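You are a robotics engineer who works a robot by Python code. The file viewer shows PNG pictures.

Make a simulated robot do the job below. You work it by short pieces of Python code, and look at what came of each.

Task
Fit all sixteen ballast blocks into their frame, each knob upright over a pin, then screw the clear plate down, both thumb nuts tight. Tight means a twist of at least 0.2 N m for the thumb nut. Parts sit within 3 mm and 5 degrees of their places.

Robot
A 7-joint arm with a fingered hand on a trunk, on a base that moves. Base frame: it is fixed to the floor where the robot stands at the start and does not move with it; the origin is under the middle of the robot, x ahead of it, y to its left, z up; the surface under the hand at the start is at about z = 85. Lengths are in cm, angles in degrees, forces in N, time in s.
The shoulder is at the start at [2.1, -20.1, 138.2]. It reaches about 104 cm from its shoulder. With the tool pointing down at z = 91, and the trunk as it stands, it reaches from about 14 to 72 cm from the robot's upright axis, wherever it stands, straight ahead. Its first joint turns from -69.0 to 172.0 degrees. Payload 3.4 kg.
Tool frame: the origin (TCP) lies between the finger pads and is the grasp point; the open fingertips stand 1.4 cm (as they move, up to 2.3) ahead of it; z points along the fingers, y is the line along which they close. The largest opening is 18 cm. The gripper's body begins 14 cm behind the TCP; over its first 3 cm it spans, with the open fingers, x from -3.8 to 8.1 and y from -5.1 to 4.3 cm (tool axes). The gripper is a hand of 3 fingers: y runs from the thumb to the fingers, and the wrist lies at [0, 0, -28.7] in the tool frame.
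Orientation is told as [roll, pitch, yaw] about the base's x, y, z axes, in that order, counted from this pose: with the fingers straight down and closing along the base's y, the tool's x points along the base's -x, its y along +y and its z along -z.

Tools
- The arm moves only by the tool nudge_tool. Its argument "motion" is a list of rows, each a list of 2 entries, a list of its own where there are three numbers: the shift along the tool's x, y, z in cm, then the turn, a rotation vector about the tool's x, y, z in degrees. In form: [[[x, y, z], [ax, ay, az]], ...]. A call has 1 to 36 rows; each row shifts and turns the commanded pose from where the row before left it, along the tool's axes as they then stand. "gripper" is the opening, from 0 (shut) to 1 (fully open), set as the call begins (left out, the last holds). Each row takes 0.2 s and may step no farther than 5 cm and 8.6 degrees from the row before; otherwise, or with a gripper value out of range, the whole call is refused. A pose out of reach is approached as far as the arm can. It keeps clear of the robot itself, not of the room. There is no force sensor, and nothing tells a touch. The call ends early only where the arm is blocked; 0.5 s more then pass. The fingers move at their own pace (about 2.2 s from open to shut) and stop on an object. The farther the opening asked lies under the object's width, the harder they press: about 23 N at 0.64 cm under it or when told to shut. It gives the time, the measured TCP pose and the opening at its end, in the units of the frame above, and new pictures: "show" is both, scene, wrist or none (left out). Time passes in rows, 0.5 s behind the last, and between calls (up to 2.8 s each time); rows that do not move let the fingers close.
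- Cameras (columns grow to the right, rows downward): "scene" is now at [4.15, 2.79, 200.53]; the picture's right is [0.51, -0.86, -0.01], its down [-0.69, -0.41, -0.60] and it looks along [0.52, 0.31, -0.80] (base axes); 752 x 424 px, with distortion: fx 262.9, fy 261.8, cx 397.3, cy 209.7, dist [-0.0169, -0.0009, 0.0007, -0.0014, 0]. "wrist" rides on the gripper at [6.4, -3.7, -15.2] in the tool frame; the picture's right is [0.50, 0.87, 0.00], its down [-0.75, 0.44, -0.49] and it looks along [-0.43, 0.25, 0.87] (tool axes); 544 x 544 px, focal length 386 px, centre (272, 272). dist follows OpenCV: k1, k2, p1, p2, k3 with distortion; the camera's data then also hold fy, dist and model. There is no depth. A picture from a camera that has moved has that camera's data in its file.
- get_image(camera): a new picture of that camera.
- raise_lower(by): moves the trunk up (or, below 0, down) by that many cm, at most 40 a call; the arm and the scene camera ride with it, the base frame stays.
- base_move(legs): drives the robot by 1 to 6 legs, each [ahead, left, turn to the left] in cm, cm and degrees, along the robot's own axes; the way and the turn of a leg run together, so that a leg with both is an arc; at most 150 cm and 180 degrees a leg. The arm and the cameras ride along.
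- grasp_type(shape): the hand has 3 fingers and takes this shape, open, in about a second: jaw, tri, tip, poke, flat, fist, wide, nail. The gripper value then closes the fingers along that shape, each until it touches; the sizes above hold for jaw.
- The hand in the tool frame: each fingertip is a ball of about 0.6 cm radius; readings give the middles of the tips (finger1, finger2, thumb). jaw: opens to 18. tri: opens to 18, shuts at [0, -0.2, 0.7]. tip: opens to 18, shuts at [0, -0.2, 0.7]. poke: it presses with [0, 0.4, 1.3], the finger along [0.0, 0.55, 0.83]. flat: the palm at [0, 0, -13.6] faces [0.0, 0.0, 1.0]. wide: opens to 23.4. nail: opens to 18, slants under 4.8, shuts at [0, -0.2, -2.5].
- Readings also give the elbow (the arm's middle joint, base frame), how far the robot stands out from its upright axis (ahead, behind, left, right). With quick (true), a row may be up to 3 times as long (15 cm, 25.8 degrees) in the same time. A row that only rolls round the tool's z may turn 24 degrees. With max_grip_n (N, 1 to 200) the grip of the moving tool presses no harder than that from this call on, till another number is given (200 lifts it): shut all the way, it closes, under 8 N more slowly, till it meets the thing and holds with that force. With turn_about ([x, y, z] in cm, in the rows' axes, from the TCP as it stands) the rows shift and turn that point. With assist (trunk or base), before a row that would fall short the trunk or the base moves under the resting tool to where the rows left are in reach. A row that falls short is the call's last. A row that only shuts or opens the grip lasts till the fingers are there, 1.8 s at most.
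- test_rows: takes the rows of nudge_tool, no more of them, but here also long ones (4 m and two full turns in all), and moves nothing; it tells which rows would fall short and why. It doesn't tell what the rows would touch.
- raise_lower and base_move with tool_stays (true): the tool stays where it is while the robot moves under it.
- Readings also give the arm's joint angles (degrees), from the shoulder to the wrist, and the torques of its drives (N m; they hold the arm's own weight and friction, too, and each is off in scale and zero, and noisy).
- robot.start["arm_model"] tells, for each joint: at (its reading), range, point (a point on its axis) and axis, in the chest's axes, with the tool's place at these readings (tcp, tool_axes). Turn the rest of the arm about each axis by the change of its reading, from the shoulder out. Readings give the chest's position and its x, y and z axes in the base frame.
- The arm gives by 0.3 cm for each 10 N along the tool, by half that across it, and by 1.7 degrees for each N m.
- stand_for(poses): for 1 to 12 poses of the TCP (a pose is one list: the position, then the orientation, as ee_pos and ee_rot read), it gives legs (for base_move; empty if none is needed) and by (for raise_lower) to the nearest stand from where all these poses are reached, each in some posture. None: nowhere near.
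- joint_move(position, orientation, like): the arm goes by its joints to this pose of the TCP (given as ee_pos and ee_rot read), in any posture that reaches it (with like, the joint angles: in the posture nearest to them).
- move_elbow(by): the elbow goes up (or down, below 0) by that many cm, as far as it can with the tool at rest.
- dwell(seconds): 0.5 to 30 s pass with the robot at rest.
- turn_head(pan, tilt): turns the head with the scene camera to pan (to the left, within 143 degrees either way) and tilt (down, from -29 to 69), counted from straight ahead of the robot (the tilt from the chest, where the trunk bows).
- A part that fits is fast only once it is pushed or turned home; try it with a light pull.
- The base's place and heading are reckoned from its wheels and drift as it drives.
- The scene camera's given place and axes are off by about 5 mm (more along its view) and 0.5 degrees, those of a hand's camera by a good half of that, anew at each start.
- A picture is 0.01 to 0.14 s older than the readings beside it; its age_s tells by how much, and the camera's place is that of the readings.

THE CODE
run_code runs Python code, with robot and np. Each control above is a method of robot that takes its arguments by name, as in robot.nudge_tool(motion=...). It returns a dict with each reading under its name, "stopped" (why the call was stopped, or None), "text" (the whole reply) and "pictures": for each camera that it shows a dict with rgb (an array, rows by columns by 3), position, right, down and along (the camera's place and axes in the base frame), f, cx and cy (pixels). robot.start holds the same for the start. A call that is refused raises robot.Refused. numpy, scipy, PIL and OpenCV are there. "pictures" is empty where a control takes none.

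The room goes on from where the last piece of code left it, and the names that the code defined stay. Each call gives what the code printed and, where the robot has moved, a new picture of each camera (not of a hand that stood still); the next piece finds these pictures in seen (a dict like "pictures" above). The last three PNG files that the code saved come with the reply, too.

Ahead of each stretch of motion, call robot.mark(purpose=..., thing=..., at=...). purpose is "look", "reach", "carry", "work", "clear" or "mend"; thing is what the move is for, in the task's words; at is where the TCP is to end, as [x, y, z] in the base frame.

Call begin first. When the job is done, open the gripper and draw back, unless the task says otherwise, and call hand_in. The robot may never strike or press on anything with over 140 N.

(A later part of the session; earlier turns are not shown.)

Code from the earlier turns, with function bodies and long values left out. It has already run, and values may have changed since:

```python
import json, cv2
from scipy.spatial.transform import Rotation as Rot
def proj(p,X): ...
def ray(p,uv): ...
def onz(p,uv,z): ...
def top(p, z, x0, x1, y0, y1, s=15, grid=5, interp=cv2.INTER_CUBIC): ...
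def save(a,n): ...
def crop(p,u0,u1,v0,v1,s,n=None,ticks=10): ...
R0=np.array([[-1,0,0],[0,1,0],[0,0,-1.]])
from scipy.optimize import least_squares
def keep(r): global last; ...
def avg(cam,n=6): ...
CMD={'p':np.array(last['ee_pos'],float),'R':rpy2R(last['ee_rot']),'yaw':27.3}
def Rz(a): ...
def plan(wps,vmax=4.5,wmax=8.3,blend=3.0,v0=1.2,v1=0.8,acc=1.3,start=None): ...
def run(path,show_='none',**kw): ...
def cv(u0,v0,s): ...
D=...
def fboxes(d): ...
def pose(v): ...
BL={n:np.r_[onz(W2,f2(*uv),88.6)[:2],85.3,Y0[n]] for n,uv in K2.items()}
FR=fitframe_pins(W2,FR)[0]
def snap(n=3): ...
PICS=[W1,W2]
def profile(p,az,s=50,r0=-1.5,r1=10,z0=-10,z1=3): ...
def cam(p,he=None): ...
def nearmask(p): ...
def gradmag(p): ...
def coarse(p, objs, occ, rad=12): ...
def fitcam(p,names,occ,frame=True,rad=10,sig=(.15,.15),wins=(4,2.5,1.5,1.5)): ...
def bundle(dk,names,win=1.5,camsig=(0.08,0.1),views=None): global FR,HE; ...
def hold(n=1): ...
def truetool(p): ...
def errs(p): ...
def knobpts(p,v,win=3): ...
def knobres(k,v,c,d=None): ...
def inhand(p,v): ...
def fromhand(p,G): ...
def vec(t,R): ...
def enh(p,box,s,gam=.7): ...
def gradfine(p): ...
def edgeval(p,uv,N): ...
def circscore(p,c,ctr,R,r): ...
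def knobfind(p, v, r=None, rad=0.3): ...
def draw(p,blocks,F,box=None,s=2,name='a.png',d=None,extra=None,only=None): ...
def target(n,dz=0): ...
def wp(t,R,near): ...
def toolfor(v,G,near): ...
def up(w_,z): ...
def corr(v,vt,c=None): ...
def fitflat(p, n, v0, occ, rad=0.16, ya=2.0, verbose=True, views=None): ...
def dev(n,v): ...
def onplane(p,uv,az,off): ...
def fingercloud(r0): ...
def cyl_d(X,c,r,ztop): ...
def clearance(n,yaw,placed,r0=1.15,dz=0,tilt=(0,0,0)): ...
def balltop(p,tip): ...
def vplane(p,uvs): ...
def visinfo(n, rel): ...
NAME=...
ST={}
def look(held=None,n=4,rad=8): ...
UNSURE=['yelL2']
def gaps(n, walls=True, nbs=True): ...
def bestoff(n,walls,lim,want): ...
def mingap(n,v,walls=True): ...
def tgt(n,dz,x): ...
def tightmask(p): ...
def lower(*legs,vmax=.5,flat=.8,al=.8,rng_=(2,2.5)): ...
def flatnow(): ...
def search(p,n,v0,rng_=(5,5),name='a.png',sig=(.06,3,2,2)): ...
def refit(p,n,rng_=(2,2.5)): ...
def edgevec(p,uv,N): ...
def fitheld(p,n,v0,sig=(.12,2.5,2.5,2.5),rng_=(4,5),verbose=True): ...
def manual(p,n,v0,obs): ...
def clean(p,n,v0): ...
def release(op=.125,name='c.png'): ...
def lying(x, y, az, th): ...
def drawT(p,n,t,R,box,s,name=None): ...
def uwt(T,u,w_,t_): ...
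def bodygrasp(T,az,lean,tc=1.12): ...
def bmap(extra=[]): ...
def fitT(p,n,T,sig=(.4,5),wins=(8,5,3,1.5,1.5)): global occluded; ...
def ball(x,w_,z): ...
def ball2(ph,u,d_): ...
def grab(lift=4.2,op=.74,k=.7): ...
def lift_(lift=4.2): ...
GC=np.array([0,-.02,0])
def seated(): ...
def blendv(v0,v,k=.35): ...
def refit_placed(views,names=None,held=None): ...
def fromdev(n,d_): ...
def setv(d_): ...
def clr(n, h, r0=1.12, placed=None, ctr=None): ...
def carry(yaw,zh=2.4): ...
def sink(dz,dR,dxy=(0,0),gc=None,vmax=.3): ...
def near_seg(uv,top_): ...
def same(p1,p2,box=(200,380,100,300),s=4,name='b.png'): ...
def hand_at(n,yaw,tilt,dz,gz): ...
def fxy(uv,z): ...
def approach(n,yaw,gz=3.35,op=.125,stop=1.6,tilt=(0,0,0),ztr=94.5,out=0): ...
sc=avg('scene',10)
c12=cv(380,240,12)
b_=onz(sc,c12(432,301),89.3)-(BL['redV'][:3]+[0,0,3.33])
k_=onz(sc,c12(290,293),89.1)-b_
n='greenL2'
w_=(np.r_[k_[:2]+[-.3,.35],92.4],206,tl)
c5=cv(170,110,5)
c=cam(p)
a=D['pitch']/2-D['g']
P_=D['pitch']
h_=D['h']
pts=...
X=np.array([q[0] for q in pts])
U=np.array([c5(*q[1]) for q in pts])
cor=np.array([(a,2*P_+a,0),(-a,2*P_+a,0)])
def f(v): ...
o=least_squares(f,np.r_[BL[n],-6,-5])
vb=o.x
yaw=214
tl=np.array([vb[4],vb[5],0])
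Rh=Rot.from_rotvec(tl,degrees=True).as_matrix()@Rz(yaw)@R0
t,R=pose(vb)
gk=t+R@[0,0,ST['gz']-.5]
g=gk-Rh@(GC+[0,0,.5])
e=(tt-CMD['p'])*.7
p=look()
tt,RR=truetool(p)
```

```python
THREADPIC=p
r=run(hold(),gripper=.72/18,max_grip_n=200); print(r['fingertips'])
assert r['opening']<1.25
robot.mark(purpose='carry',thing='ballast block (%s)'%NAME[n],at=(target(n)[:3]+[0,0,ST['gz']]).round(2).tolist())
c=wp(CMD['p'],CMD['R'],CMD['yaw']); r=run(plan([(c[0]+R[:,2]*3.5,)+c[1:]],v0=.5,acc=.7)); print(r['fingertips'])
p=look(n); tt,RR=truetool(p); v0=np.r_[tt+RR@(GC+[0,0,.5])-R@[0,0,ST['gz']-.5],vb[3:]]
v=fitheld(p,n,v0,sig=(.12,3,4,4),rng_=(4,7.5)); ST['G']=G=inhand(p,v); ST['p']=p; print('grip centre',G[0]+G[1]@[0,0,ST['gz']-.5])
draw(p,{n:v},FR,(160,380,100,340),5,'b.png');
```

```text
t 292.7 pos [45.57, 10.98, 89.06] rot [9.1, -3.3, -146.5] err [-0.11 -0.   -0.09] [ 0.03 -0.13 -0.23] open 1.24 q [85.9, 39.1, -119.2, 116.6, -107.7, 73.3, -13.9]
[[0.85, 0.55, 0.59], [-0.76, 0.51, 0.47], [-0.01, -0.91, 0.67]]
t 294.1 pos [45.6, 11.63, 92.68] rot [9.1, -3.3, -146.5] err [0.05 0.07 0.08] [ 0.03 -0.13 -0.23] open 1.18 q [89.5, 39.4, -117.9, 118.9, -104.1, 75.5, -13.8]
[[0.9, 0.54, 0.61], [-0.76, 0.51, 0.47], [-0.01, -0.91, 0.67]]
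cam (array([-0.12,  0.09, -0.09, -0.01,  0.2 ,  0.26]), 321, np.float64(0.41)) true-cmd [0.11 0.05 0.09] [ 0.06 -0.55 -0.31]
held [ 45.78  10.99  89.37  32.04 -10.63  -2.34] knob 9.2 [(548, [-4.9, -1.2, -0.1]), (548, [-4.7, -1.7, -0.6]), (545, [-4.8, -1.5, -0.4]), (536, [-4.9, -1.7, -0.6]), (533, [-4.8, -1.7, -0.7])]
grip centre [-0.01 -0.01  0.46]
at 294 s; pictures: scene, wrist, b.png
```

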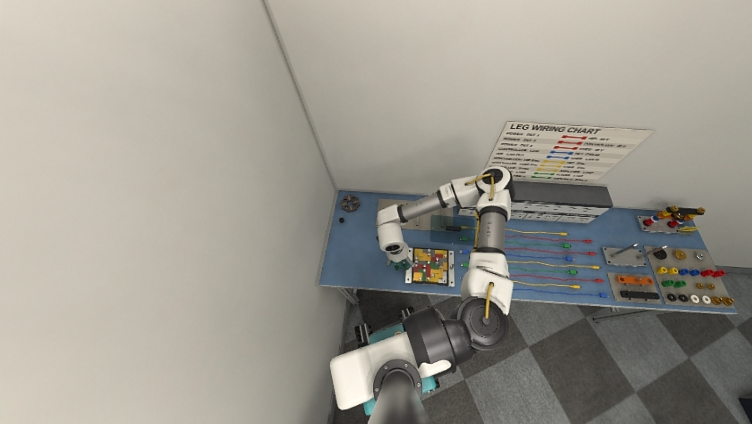

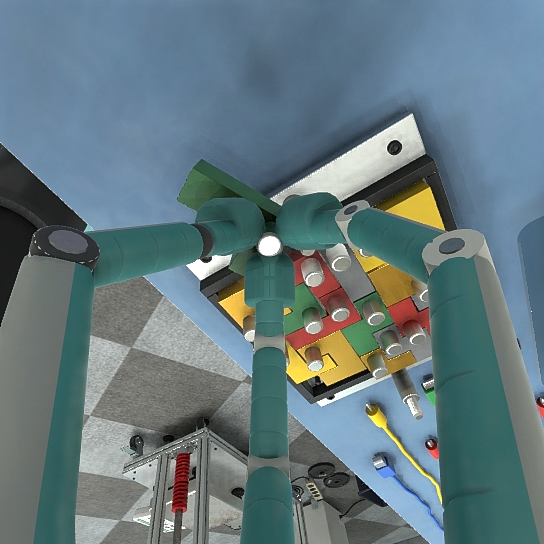

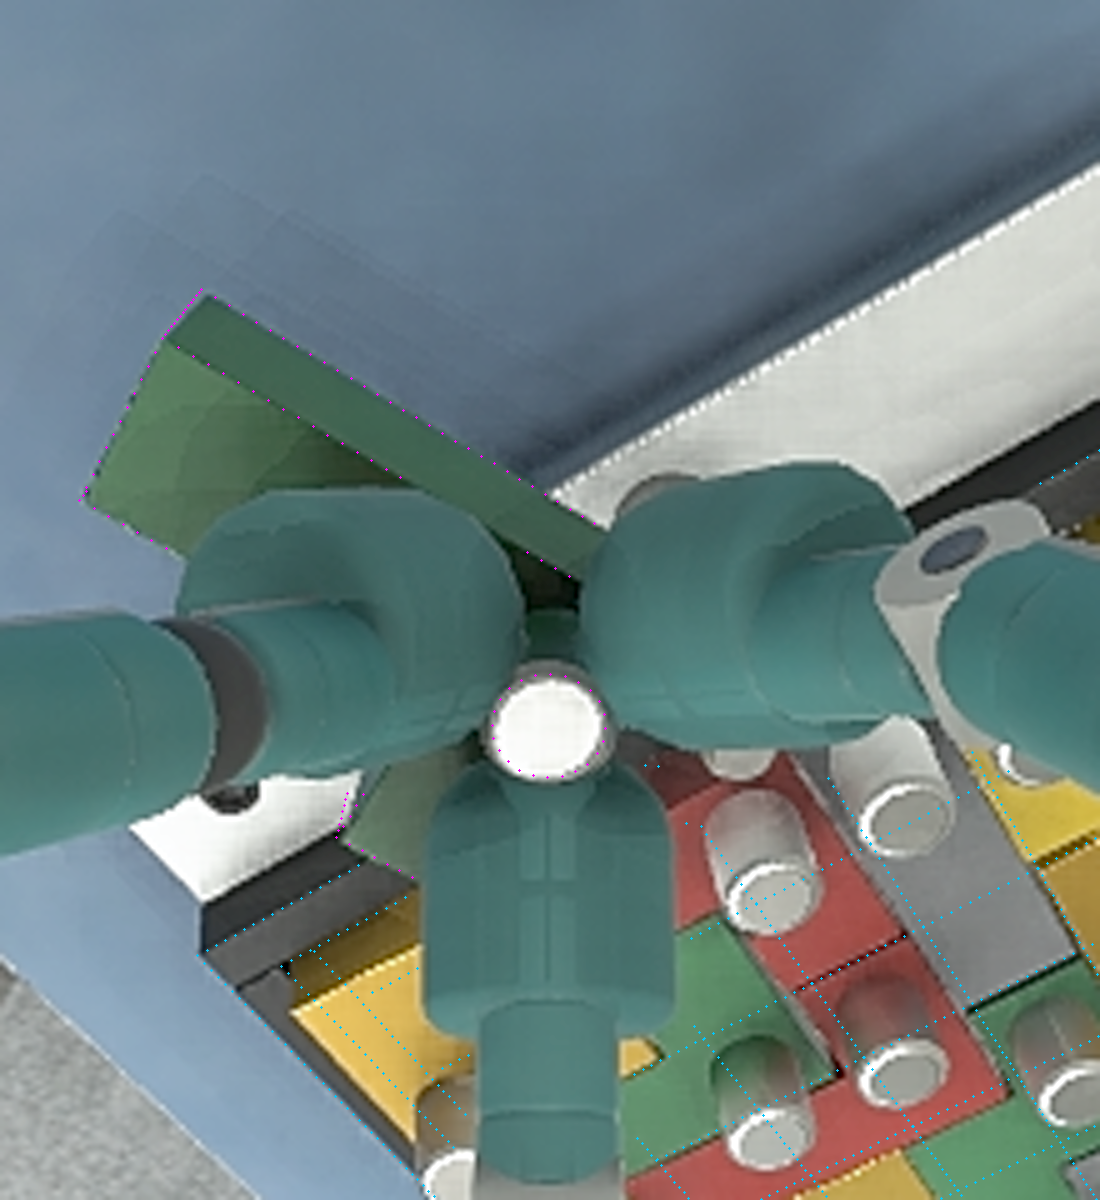

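```python
P0=ST['p']; x,g=bestoff(n,False,.16,.17); x2,g2=bestoff(n,True,.07,.1); ST.update(x=x,x2=x2); print(x,g,x2,g2)
h=toolfor(tgt(n,2.4,x),ST['G'],96); c=wp(CMD['p'],CMD['R'],CMD['yaw']); print(h)
assert np.linalg.norm(h[0][:2]-target(n)[:2])<1.2
r=run(plan([up(c,96.3),(np.r_[h[0][:2],95],)+h[1:],h],blend=1.5,vmax=3.6,wmax=7.5,v0=.8,v1=.35,acc=.7)); print(r['fingertips'])
p=look(n); ST['p']=p; refit(p,n,(4,3.75)); same(P0,p,box=(160,340,130,300),s=5)
```

```text
[-0.05 -0.09  0.  ] 0.19450384330496528 [0.03 0.01 0.09] 0.09370102460549905
(array([41.85, -7.09, 91.75]), np.float64(96.31922414679444), array([-0.89, -0.95,  0.  ]))
t 299.0 pos [41.82, -7.23, 91.9] rot [-0.7, 1.0, 96.2] err [-0.03 -0.14  0.15] [-0.03  0.15 -0.11] open 1.17 q [79.3, 85.6, -115.4, 138.0, -120.1, 68.5, 80.1]
[[0.9, 0.39, 0.58], [-0.81, 0.38, 0.47], [-0.01, -0.91, 0.67]]
cam (array([-0.1 , -0.18, -0.05, -0.41,  0.3 ,  0.12]), 465, np.float64(0.31)) true-cmd [ 0.08 -0.09  0.08] [-0.02  0.65 -0.16]
pred [-0.02 -0.19  2.48 -0.16 -0.01  0.65]
held [ 41.87  -7.23  88.5  -84.12   0.49   2.14] knob 7.0 [(597, [1.3, 0.5, 1.5]), (594, [1.3, 0.4, 1.6]), (592, [0.6, 1.0, -0.5]), (590, [1.2, 0.5, 1.1]), (590, [0.7, 0.6, 0.1])]
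dev [-0.06 -0.24  2.53  1.1   0.48  2.14] {'wall': -0.158, 'orV': 0.224, 'orU': 0.232, 'yelL1': 0.327} grip centre [ 0.07 -0.04  0.41]
use [-0.03 -0.2   2.5   0.28  0.16  1.17] {'wall': -0.113, 'orV': 0.184, 'orU': 0.19, 'yelL1': 0.305}
at 299 s; pictures: scene, wrist, a.png, b.png
```

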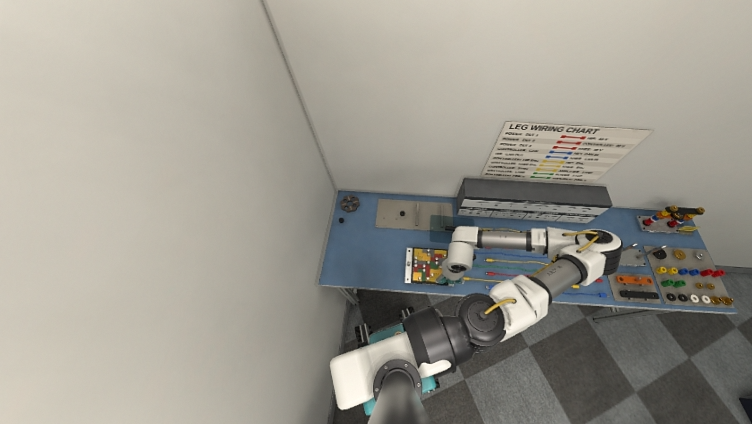

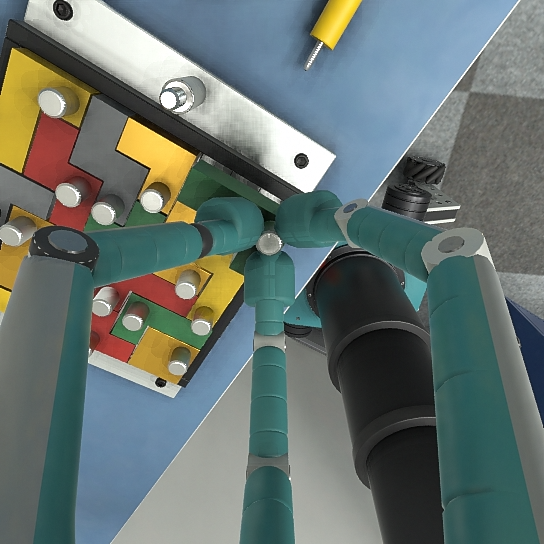

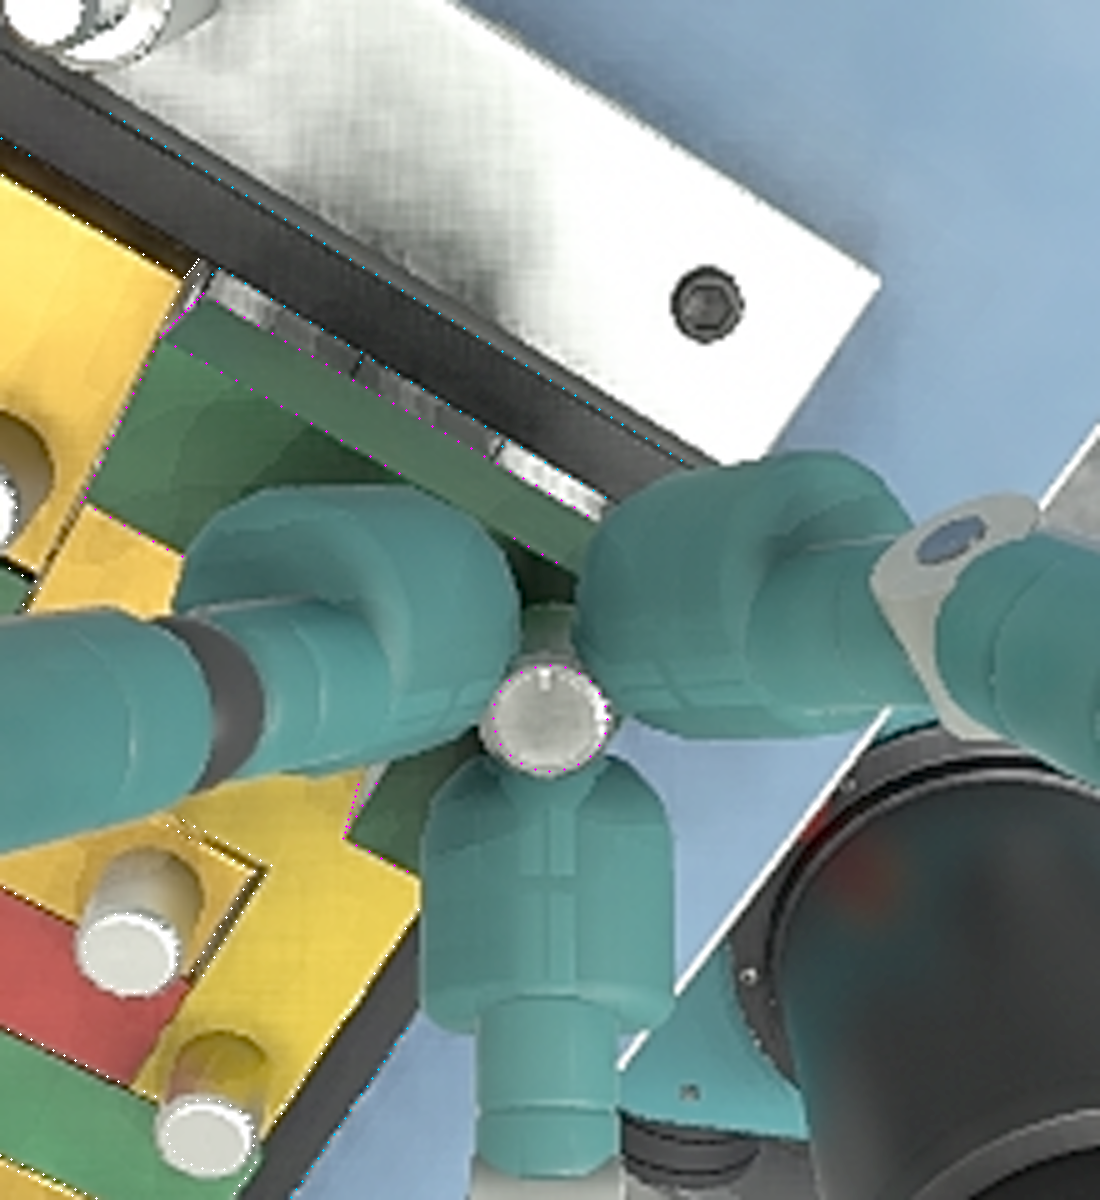

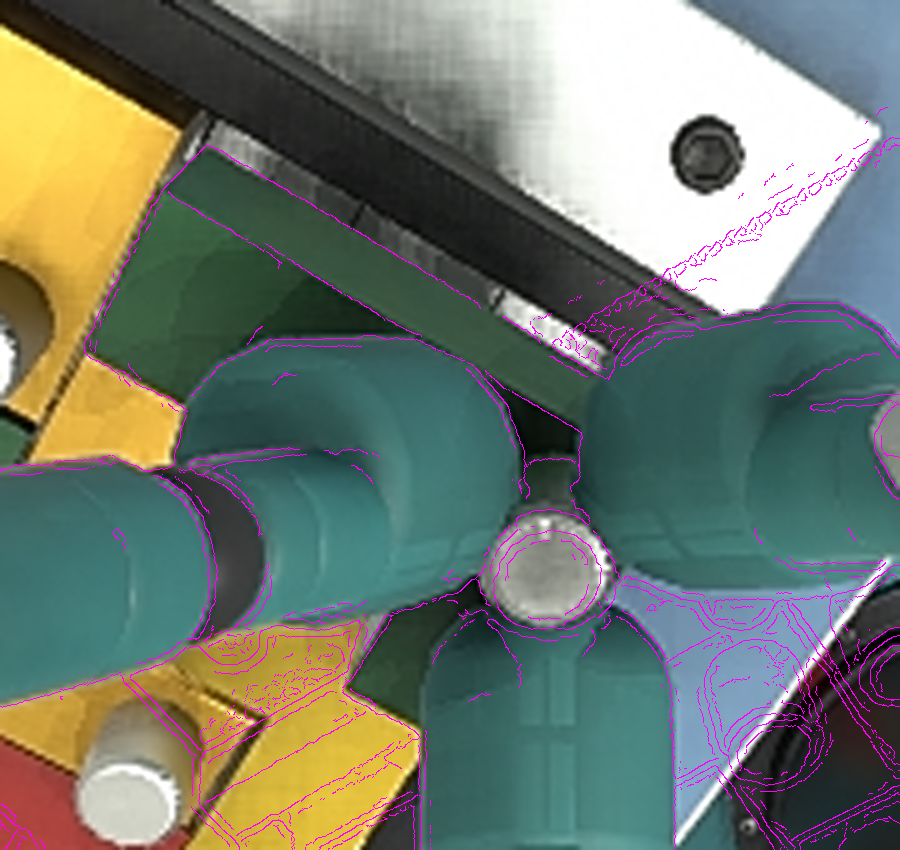

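```python
UNSURE.remove(n); setv([-.045,-.225,2.51,.9,.45,1.3]); xe=np.array([-.04,-.07,0]); xf=np.array([.04,.03,0])
lower((2.15,xe),(1.7,xe),(1.3,xf),al=.85,vmax=.4,flat=1.0,rng_=(1,1.25))
```

```text
{'wall': -0.143, 'orV': 0.205, 'orU': 0.213, 'yelL1': 0.318}
t 300.3 pos [41.92, -6.87, 90.37] rot [-1.9, 1.5, 95.5] err [ 0.07 -0.06 -0.18] [0.06 0.2  0.11] open 1.16 q [77.5, 83.0, -116.0, 137.8, -124.1, 68.0, 84.8]
cam (array([-0.09, -0.05, -0.18, -0.21,  0.42,  0.13]), 470, np.float64(0.31)) true-cmd [ 0.05 -0.    0.02] [-0.05  0.57  0.08]
pred [ 0.03  0.11  1.25  0.25 -0.04 -0.08]
held [ 41.98  -6.92  87.28 -85.55  -0.73  -0.28] knob 7.3 [(592, [-0.6, -0.7, -0.2]), (590, [-0.5, -0.4, -0.3]), (590, [-0.7, -0.4, -0.3]), (590, [-0.5, -0.6, 0.3]), (589, [-0.5, -0.6, 0.6])]
dev [ 0.07  0.06  1.31 -0.33 -0.73 -0.28] {'wall': 0.127, 'orV': 0.068, 'orU': 0.072, 'yelL1': 0.052} grip centre [ 0.07 -0.05  0.38]
use [ 0.05  0.09  1.27  0.05 -0.28 -0.15] {'wall': 0.138, 'orV': 0.102, 'orU': 0.04, 'yelL1': 0.015}
at 300 s; pictures: scene, wrist, a.png
```

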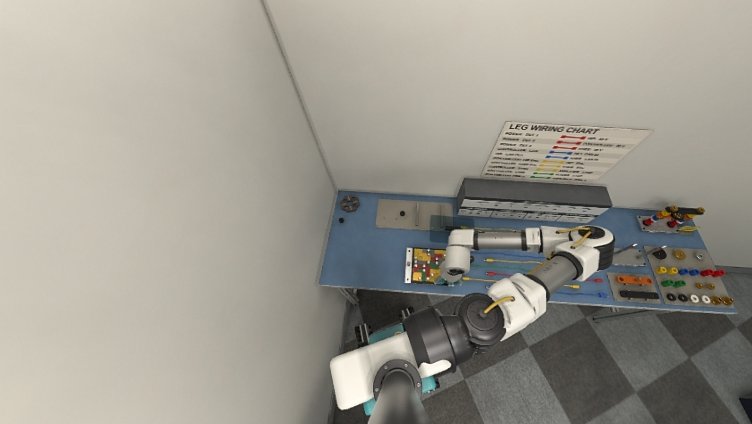

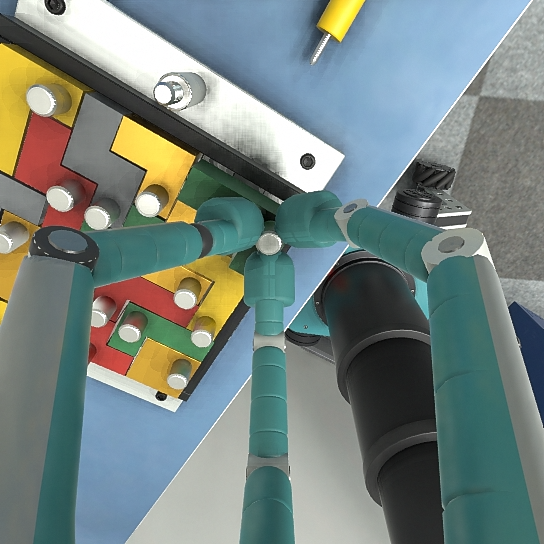

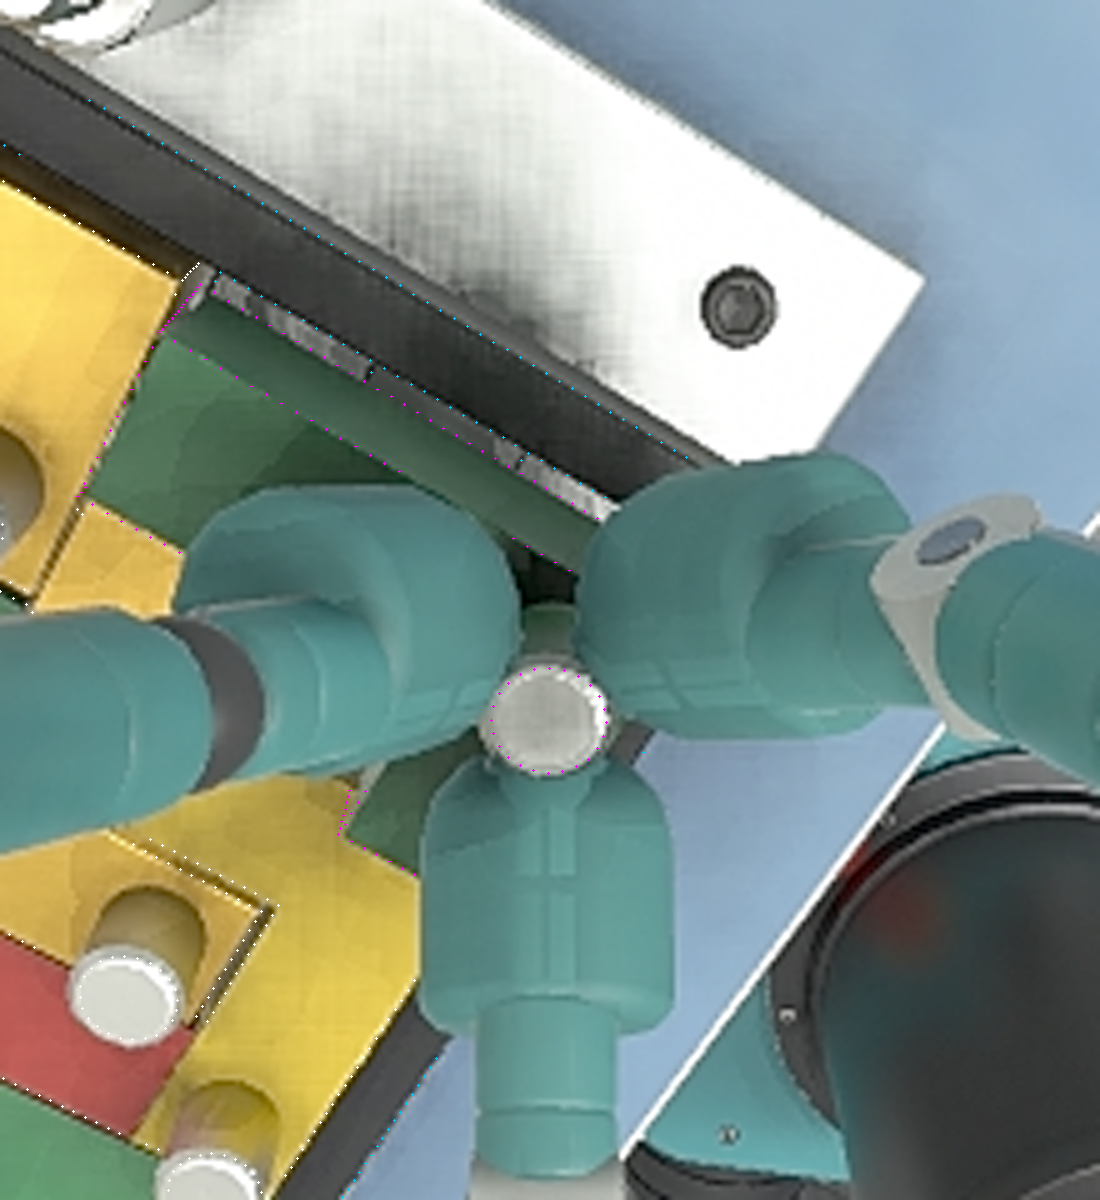

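```python
xf=np.array([.03,.02,0])
lower((1.05,xf),(.02,xf),al=.95,rng_=(1,1.25)); seated()
```

```text
t 301.8 pos [41.79, -6.99, 89.25] rot [-1.9, 1.5, 95.6] err [-0.05 -0.11 -0.05] [0.06 0.2  0.26] open 1.19 q [76.1, 82.1, -116.5, 136.6, -125.5, 66.7, 85.4]
cam (array([-0.14, -0.03, -0.09, -0.2 ,  0.28,  0.02]), 483, np.float64(0.4)) true-cmd [ 0.07 -0.02  0.08] [0.03 0.43 0.14]
pred [ 0.07  0.01  0.08  0.06 -0.21 -0.28]
held [ 41.95  -6.88  86.12 -85.58   1.58   0.85] knob 7.3 [(323, [-0.4, 1.8, 1.1]), (323, [-0.6, 2.1, 0.7]), (313, [-0.3, 0.8, 1.1]), (309, [-0.2, 0.3, 0.5]), (309, [-0.2, 0.3, 0.5])]
dev [ 0.05  0.11  0.15 -0.35  1.57  0.85] {'wall': 0.141, 'orV': 0.091, 'orU': 0.052, 'yelL1': 0.001} grip centre [ 0.06 -0.07  0.35]
use [ 0.06  0.04  0.1  -0.09  0.41  0.11] {'wall': 0.131, 'orV': 0.086, 'orU': 0.091, 'yelL1': 0.064}
seated
at 302 s; pictures: scene, wrist, a.png
```

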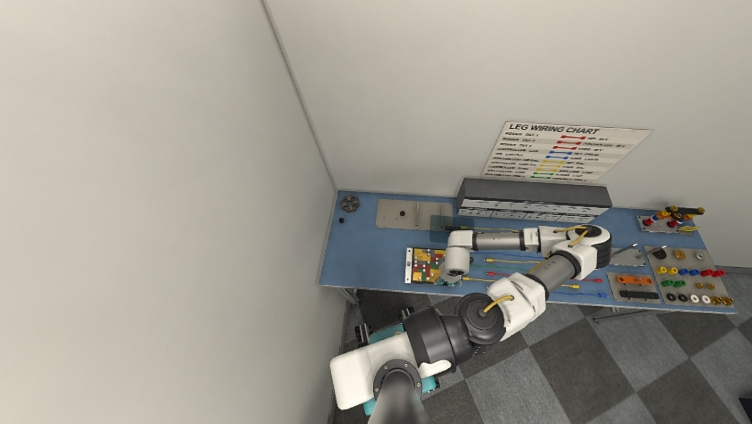

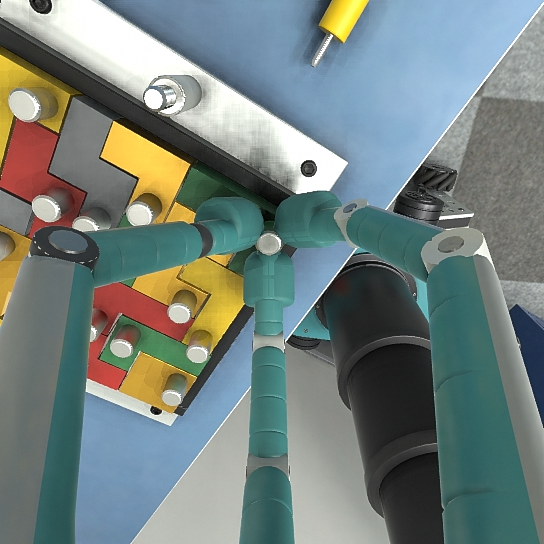

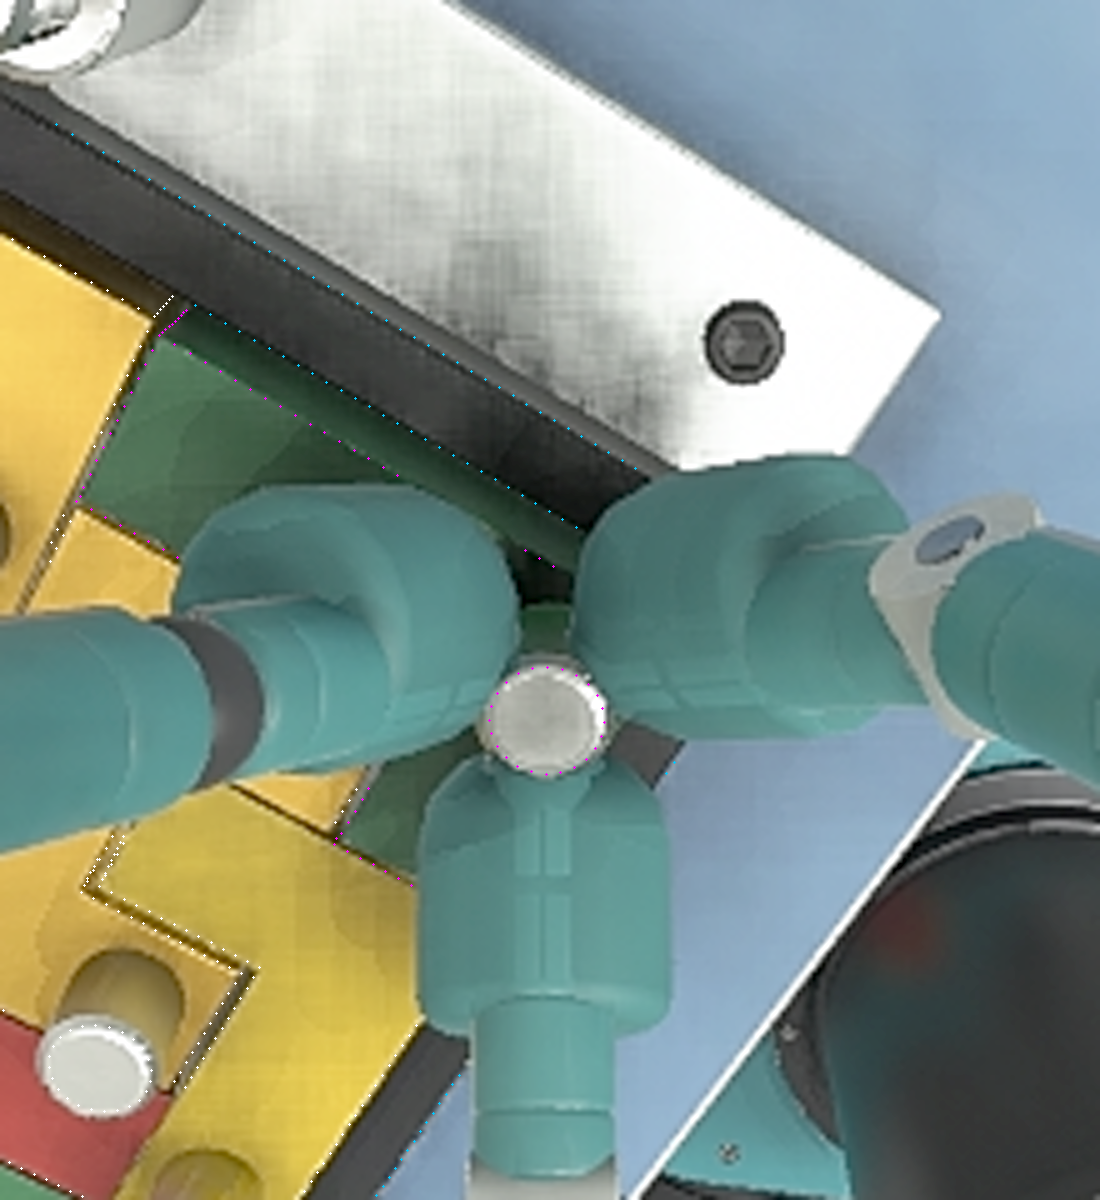

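```python
release(op=.13); print(last['fingertips'])
X=np.array([66.7,-8.8,88]); L=[]
for i,q in enumerate(PICS):
    c=cam(q); u=proj(c,X)
    if (u>-30).all() and (u<574).all() and (X-c['position'])@c['along']>0: L.append((i,u.round().tolist(),np.round(c['position']).tolist()))
print(L)
sc=avg('scene',10); save(top(sc,87,54,84,-26,12,s=25),'a.png')
```

```text
flat [ 0.2   0.07  0.   -0.15] 74 {'wall': 0.148, 'orV': -0.053, 'orU': -0.048, 'yelL1': 0.043}
t 303.3 pos [41.77, -6.97, 89.22] rot [-2.1, 1.4, 95.6] err [-0.07 -0.09 -0.08] [0.18 0.01 0.26] open 2.38 q [76.0, 82.0, -116.5, 136.6, -125.6, 66.6, 85.5]
cam (array([-0.21, -0.03, -0.11, -0.17,  0.45,  0.1 ]), 477, np.float64(0.36)) true-cmd [0.08 0.   0.07] [-0.09  0.56  0.14]
placed [ 0.24  0.03  0.   -0.38] 34 {'wall': 0.097, 'orV': -0.096, 'orU': -0.092, 'yelL1': 0.077}
[[1.66, 0.85, 0.7], [-1.49, 0.9, 0.74], [-0.04, -1.78, 0.69]]
[(0, [283.0, 125.0], [64.0, -16.0, 134.0]), (1, [-16.0, 81.0], [48.0, -10.0, 115.0]), (6, [418.0, 453.0], [44.0, 13.0, 106.0]), (7, [426.0, 470.0], [44.0, 14.0, 104.0]), (8, [426.0, 470.0], [44.0, 14.0, 104.0]), (9, [357.0, 455.0], [63.0, 16.0, 105.0]), (10, [353.0, 424.0], [63.0, 16.0, 108.0]), (22, [136.0, 555.0], [49.0, 28.0, 105.0]), (23, [146.0, 522.0], [49.0, 28.0, 108.0]), (53, [406.0, 530.0], [53.0, 25.0, 105.0]), (54, [414.0, 553.0], [53.0, 25.0, 104.0]), (55, [400.0, 501.0], [53.0, 25.0, 108.0]), (71, [24.0, 262.0], [50.0, -14.0, 107.0]), (72, [3.0, 263.0], [50.0, -14.0, 105.0]), (73, [-9.0, 277.0], [50.0, -14.0, 104.0]), (74, [-10.0, 276.0], [50.0, -14.0, 104.0]), (97, [425.0, 481.0], [41.0, 8.0, 107.0]), (98, [430.0, 494.0], [41.0, 8.0, 106.0]), (99, [442.0, 512.0], [41.0, 8.0, 105.0]), (100, [438.0, 514.0], [41.0, 8.0, 105.0]), (101, [438.0, 514.0], [41.0, 8.0, 105.0]), (104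, [-28.0, 511.0], [57.0, 37.0, 108.0])]
at 303 s; pictures: scene, wrist, c.png, a.png
```

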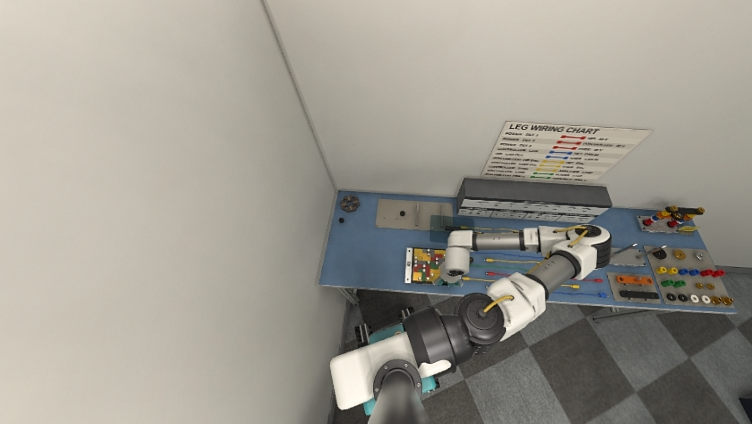

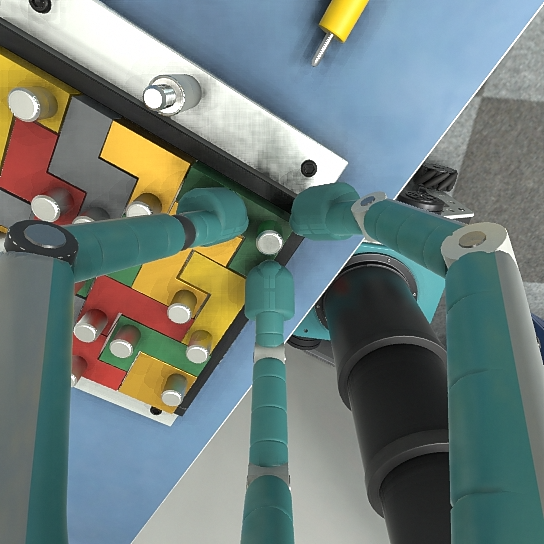

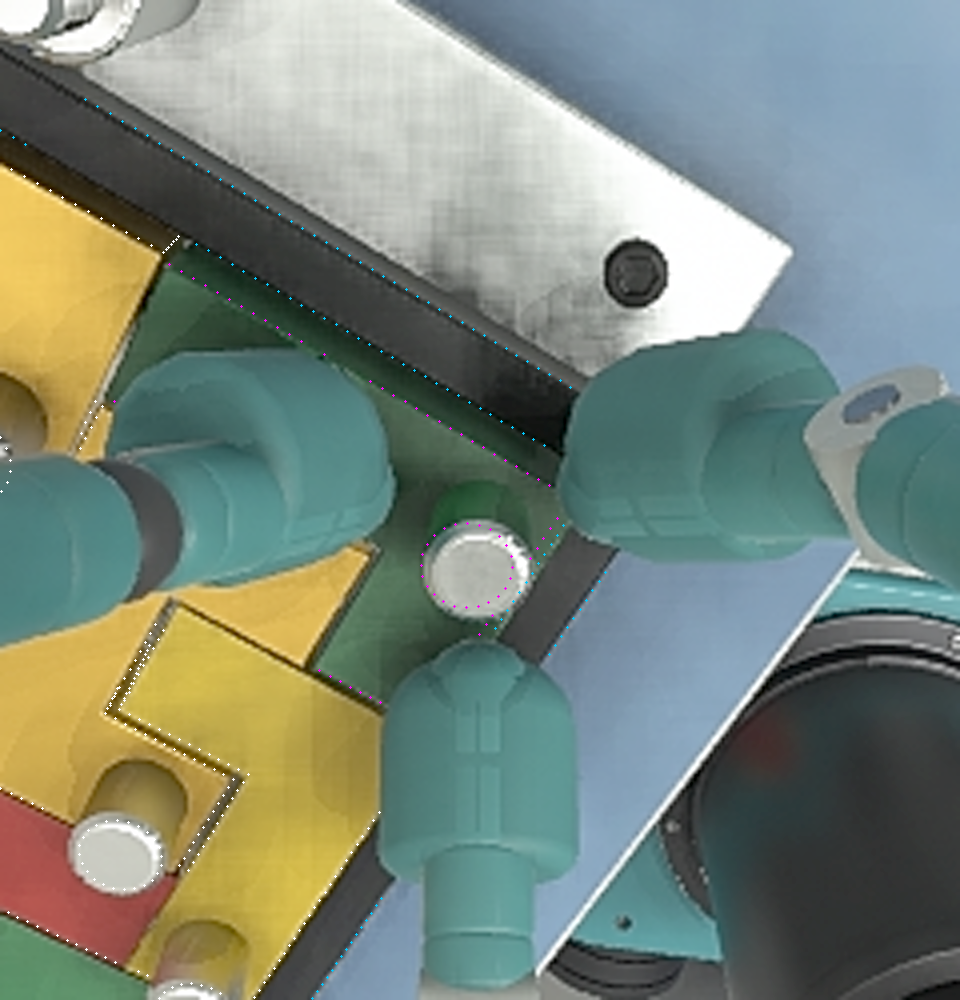

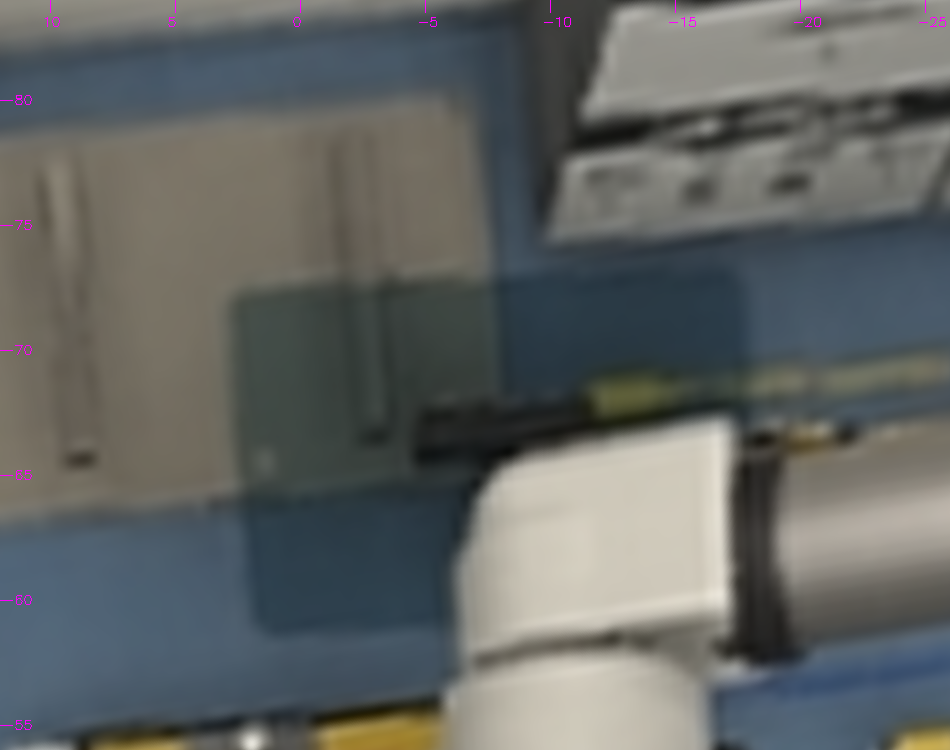

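```python
BL['greenL2']=fromdev('greenL2',np.array([.05,.03,0,-.2]))[:4]
save(crop(PICS[0],170,400,20,250,5,None,10),'a.png')
save(np.hstack([crop(PICS[9],270,450,360,544,4,None,10),crop(PICS[10],270,450,340,524,4,None,10)]),'b.png')
save(np.hstack([crop(PICS[71],0,160,150,380,4,None,10),crop(PICS[1],0,160,0,230,4,None,10)]),'c.png')
```

```text
at 303 s; pictures: a.png, b.png, c.png
```

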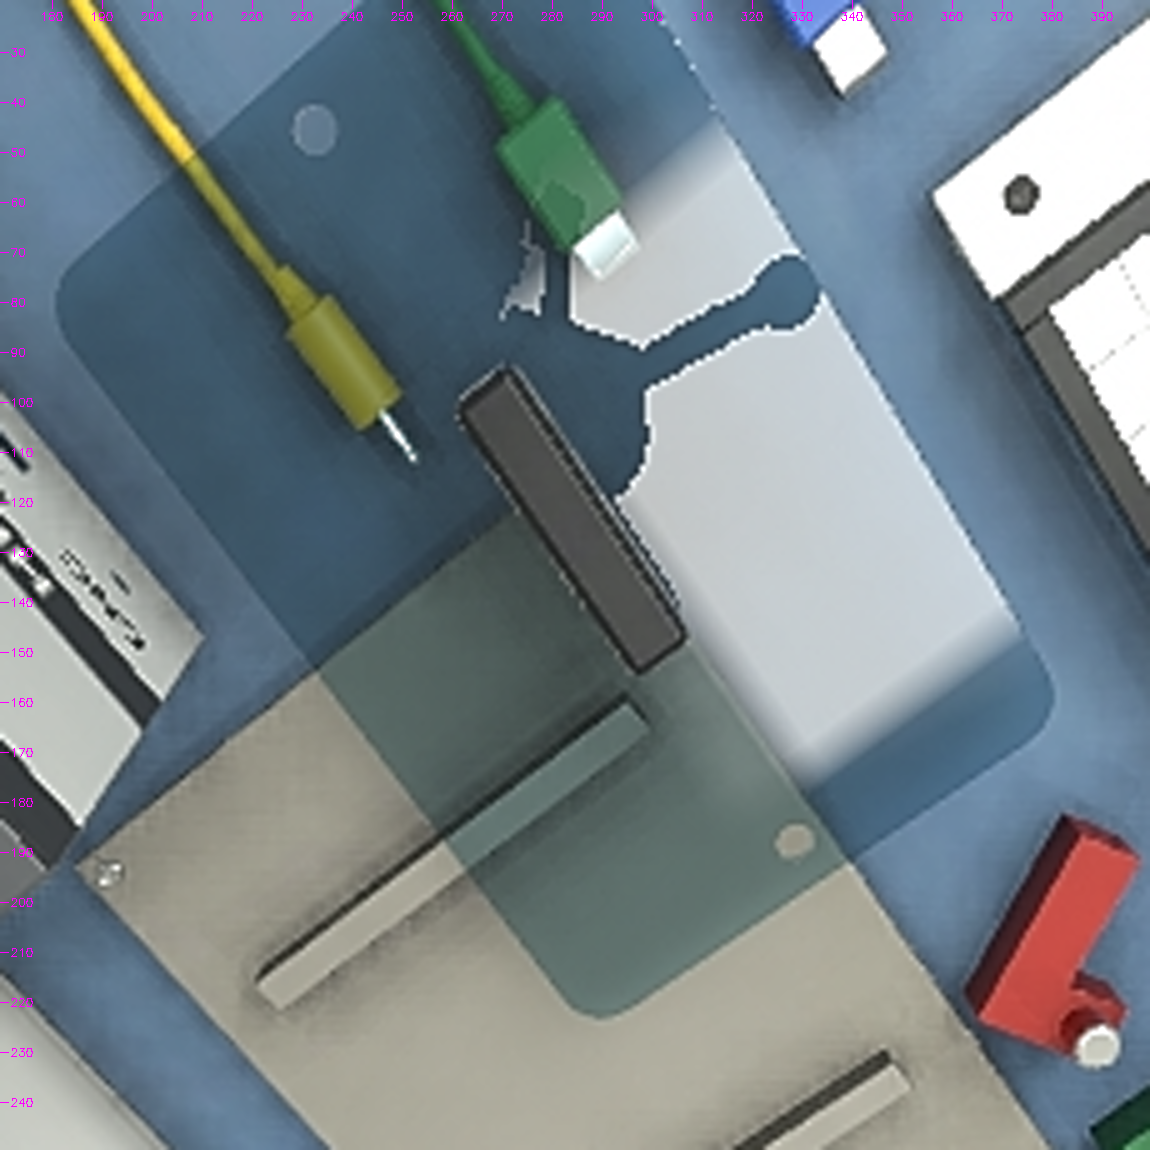

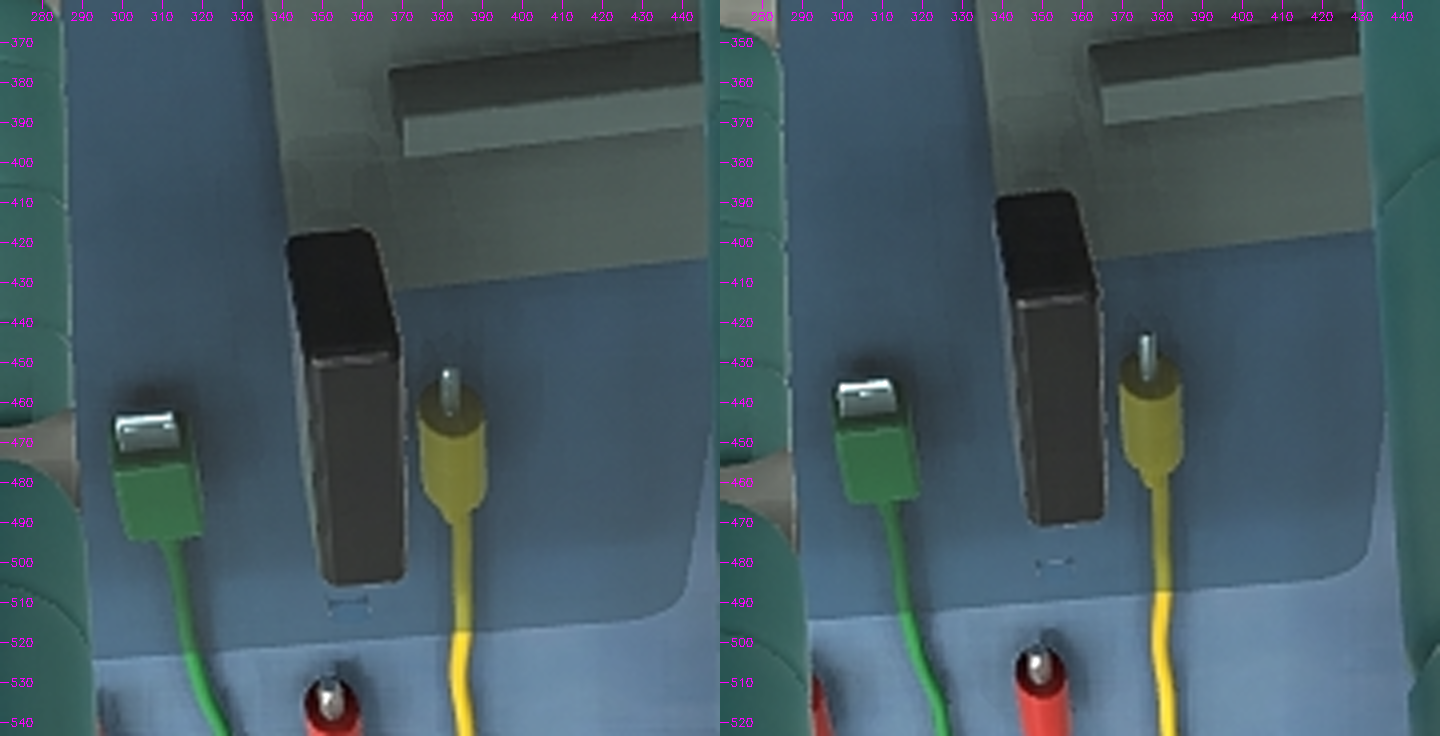

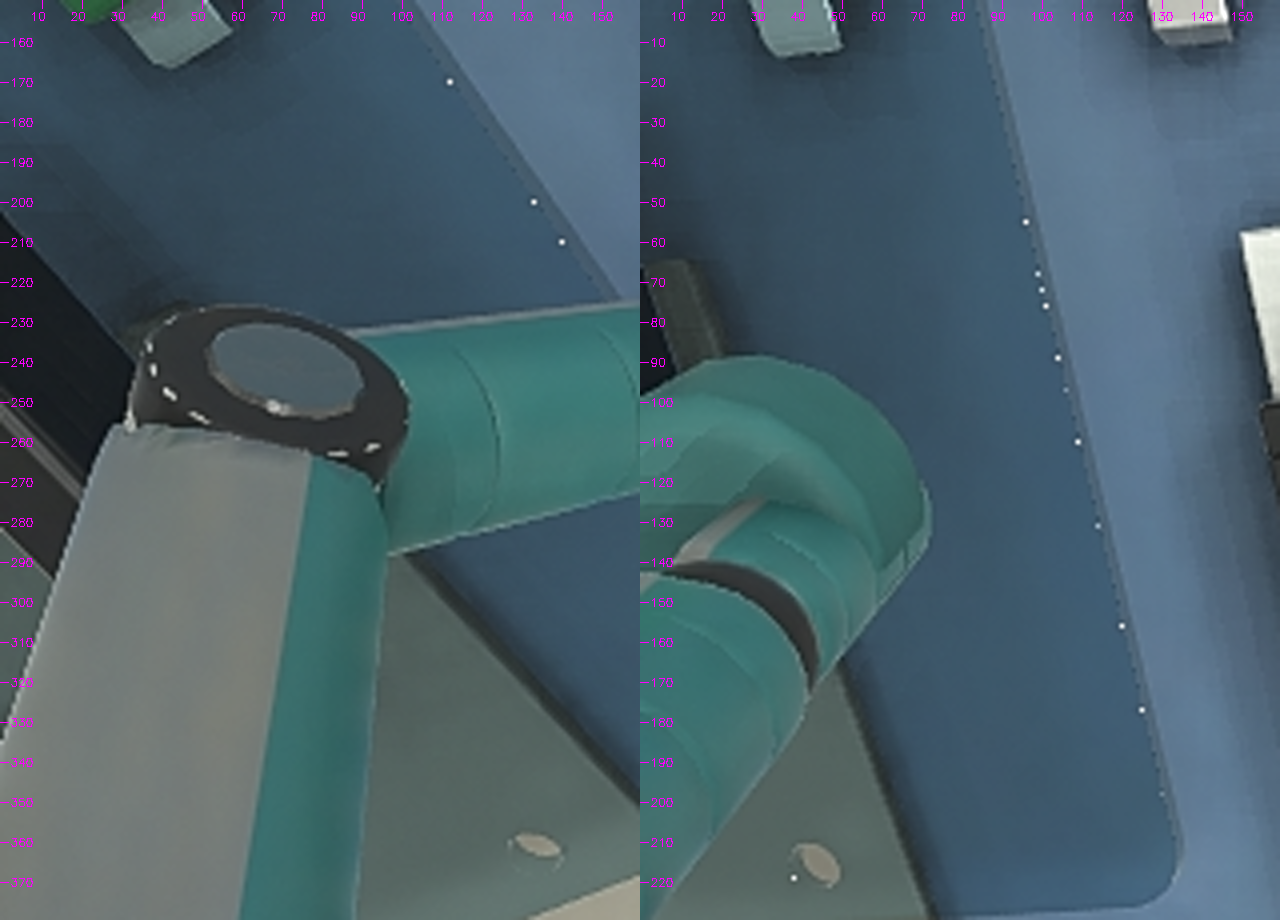

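```python
A=cv(170,20,5); B=cv(270,360,4); C=cv(270,340,4); E=cv(0,150,4); F_=cv(0,0,4)
# local: x across, y along; z=0 is the plate's top
obsP=[(0,'T',(1,-1),A(460,405)),(0,'T',(-1,-1),A(508,365)),(0,'T',(-1,1),A(685,635)),(0,'T',(1,1),A(640,675)),(0,'H',-1,A(315,130)),(0,'H',1,A(793,842)),
(9,'T',(-1,1),B(313,358)),(9,'T',(1,1),B(398,352)),(9,'T',(-1,-1),B(323,584)),(9,'T',(1,-1),B(407,580)),(9,'B',(-1,1),B(287,238)),(9,'B',(1,1),B(372,228)),(9,'H',-1,B(349,605)),
(10,'T',(-1,1),C(295,300)),(10,'T',(1,1),C(380,295)),(10,'T',(-1,-1),C(310,525)),(10,'T',(1,-1),C(385,521)),(10,'B',(-1,1),C(276,198)),(10,'B',(1,1),C(355,191)),(10,'H',-1,C(335,564)),
(71,'H',1,E(537,847)),(1,'H',1,F_(177,864))]
def locP(k,s,d):
    if k=='T': return np.array([s[0]*d[0]/2,s[1]*d[1]/2,d[2]])
    if k=='B': return np.array([s[0]*d[0]/2,s[1]*d[1]/2,0])
    return np.array([0,s*d[3],-.2])
def f(x):
    t,R=pose(x[:6]); return np.concatenate([proj(cam(PICS[i]),t+R@locP(k,s,x[6:]))-u for i,k,s,u in obsP])
o=least_squares(f,[66.7,-8.8,87,5,0,0,1.2,6.5,2,9.44]); print(o.x,o.fun.round(1)); PL=o.x[:6]; PD=o.x[6:]
t,R=pose(PL); c=cam(PICS[0])
for uv in [(190,162),(58,330),(330,665),(560,985),(855,862),(1035,735),(1020,620),(715,110),(620,1015),(320,18)]:
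    d_=ray(c,A(*uv)); s_=((t-c['position'])@R[:,2])/(d_@R[:,2]); print(uv,(R.T@(c['position']+d_*s_-t)).round(2))
```

```text
[66.56 -8.9  87.28  3.52  2.29 -0.14  1.42  6.77  2.32  9.43] [-1.5  1.2 -0.4  0.6  0.2  0.5 -1.3  0.1 -0.4 -0.1 -0.1 -0.2 -1.2  0.6  0.3  0.2  0.5  0.1 -0.8 -0.4 -0.1 -0.8 -0.4 -0.2 -0.   0.3 -0.3  0.4 -1.  -0.2  0.1
  0.  -0.4 -0.4 -0.3 -0.4 -0.9 -0.5  0.   0.7 -0.9  0.6 -0.9 -0.2]
(190, 162) [  2.47 -10.49  -0.  ]
(58, 330) [ 6.93 -9.77 -0.  ]
(330, 665) [ 6.57 -0.63 -0.  ]
(560, 985) [6.79 9.04 0.  ]
(855, 862) [-0.98 10.71 -0.  ]
(1035, 735) [-6.08 10.58  0.  ]
(1020, 620) [-7.1   8.05  0.  ]
(715, 110) [-7.02 -4.69  0.  ]
(620, 1015) [ 6.01 10.61  0.  ]
(320, 18) [ -1.38 -10.86  -0.  ]
at 303 s; pictures: none, as the robot has not moved
```

```python
PL[3]=4.3; t,R=pose(PL); ST.clear()
tl=np.array([PL[4],PL[5],0]); Rh=Rot.from_rotvec(tl,degrees=True).as_matrix()@Rz(PL[3]+90)@R0
GP=np.array([0,-.55,1.72])   # plate's top centre in the tool frame
g=t-Rh@GP; print(g)
robot.mark(purpose='reach',thing='clear plate',at=g.round(2).tolist())
c=wp(CMD['p'],CMD['R'],CMD['yaw']); w_=(g+[0,0,2.6],PL[3]+90,tl)
run(plan([up(c,94.2),up(w_,94.6),w_],v0=.9,blend=2.5),gripper=4.6/18); print(last['fingertips'])
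p=snap(6); PP=[p]; save(cv2.resize(p['rgb'],None,fx=2,fy=2,interpolation=cv2.INTER_CUBIC),'a.png')
```

```text
[66.01 -9.01 88.99]
t 305.8 pos [66.0, -9.07, 91.56] rot [-0.1, -2.2, 94.4] err [-0.01 -0.06 -0.03] [-0.09  0.2   0.1 ] open 4.65 q [86.0, 78.5, -112.6, 97.1, -93.1, 62.2, 42.1]
[[2.52, 1.56, 0.81], [-2.63, 1.5, 0.69], [-0.01, -3.05, 0.67]]
at 306 s; pictures: scene, wrist, a.png
```

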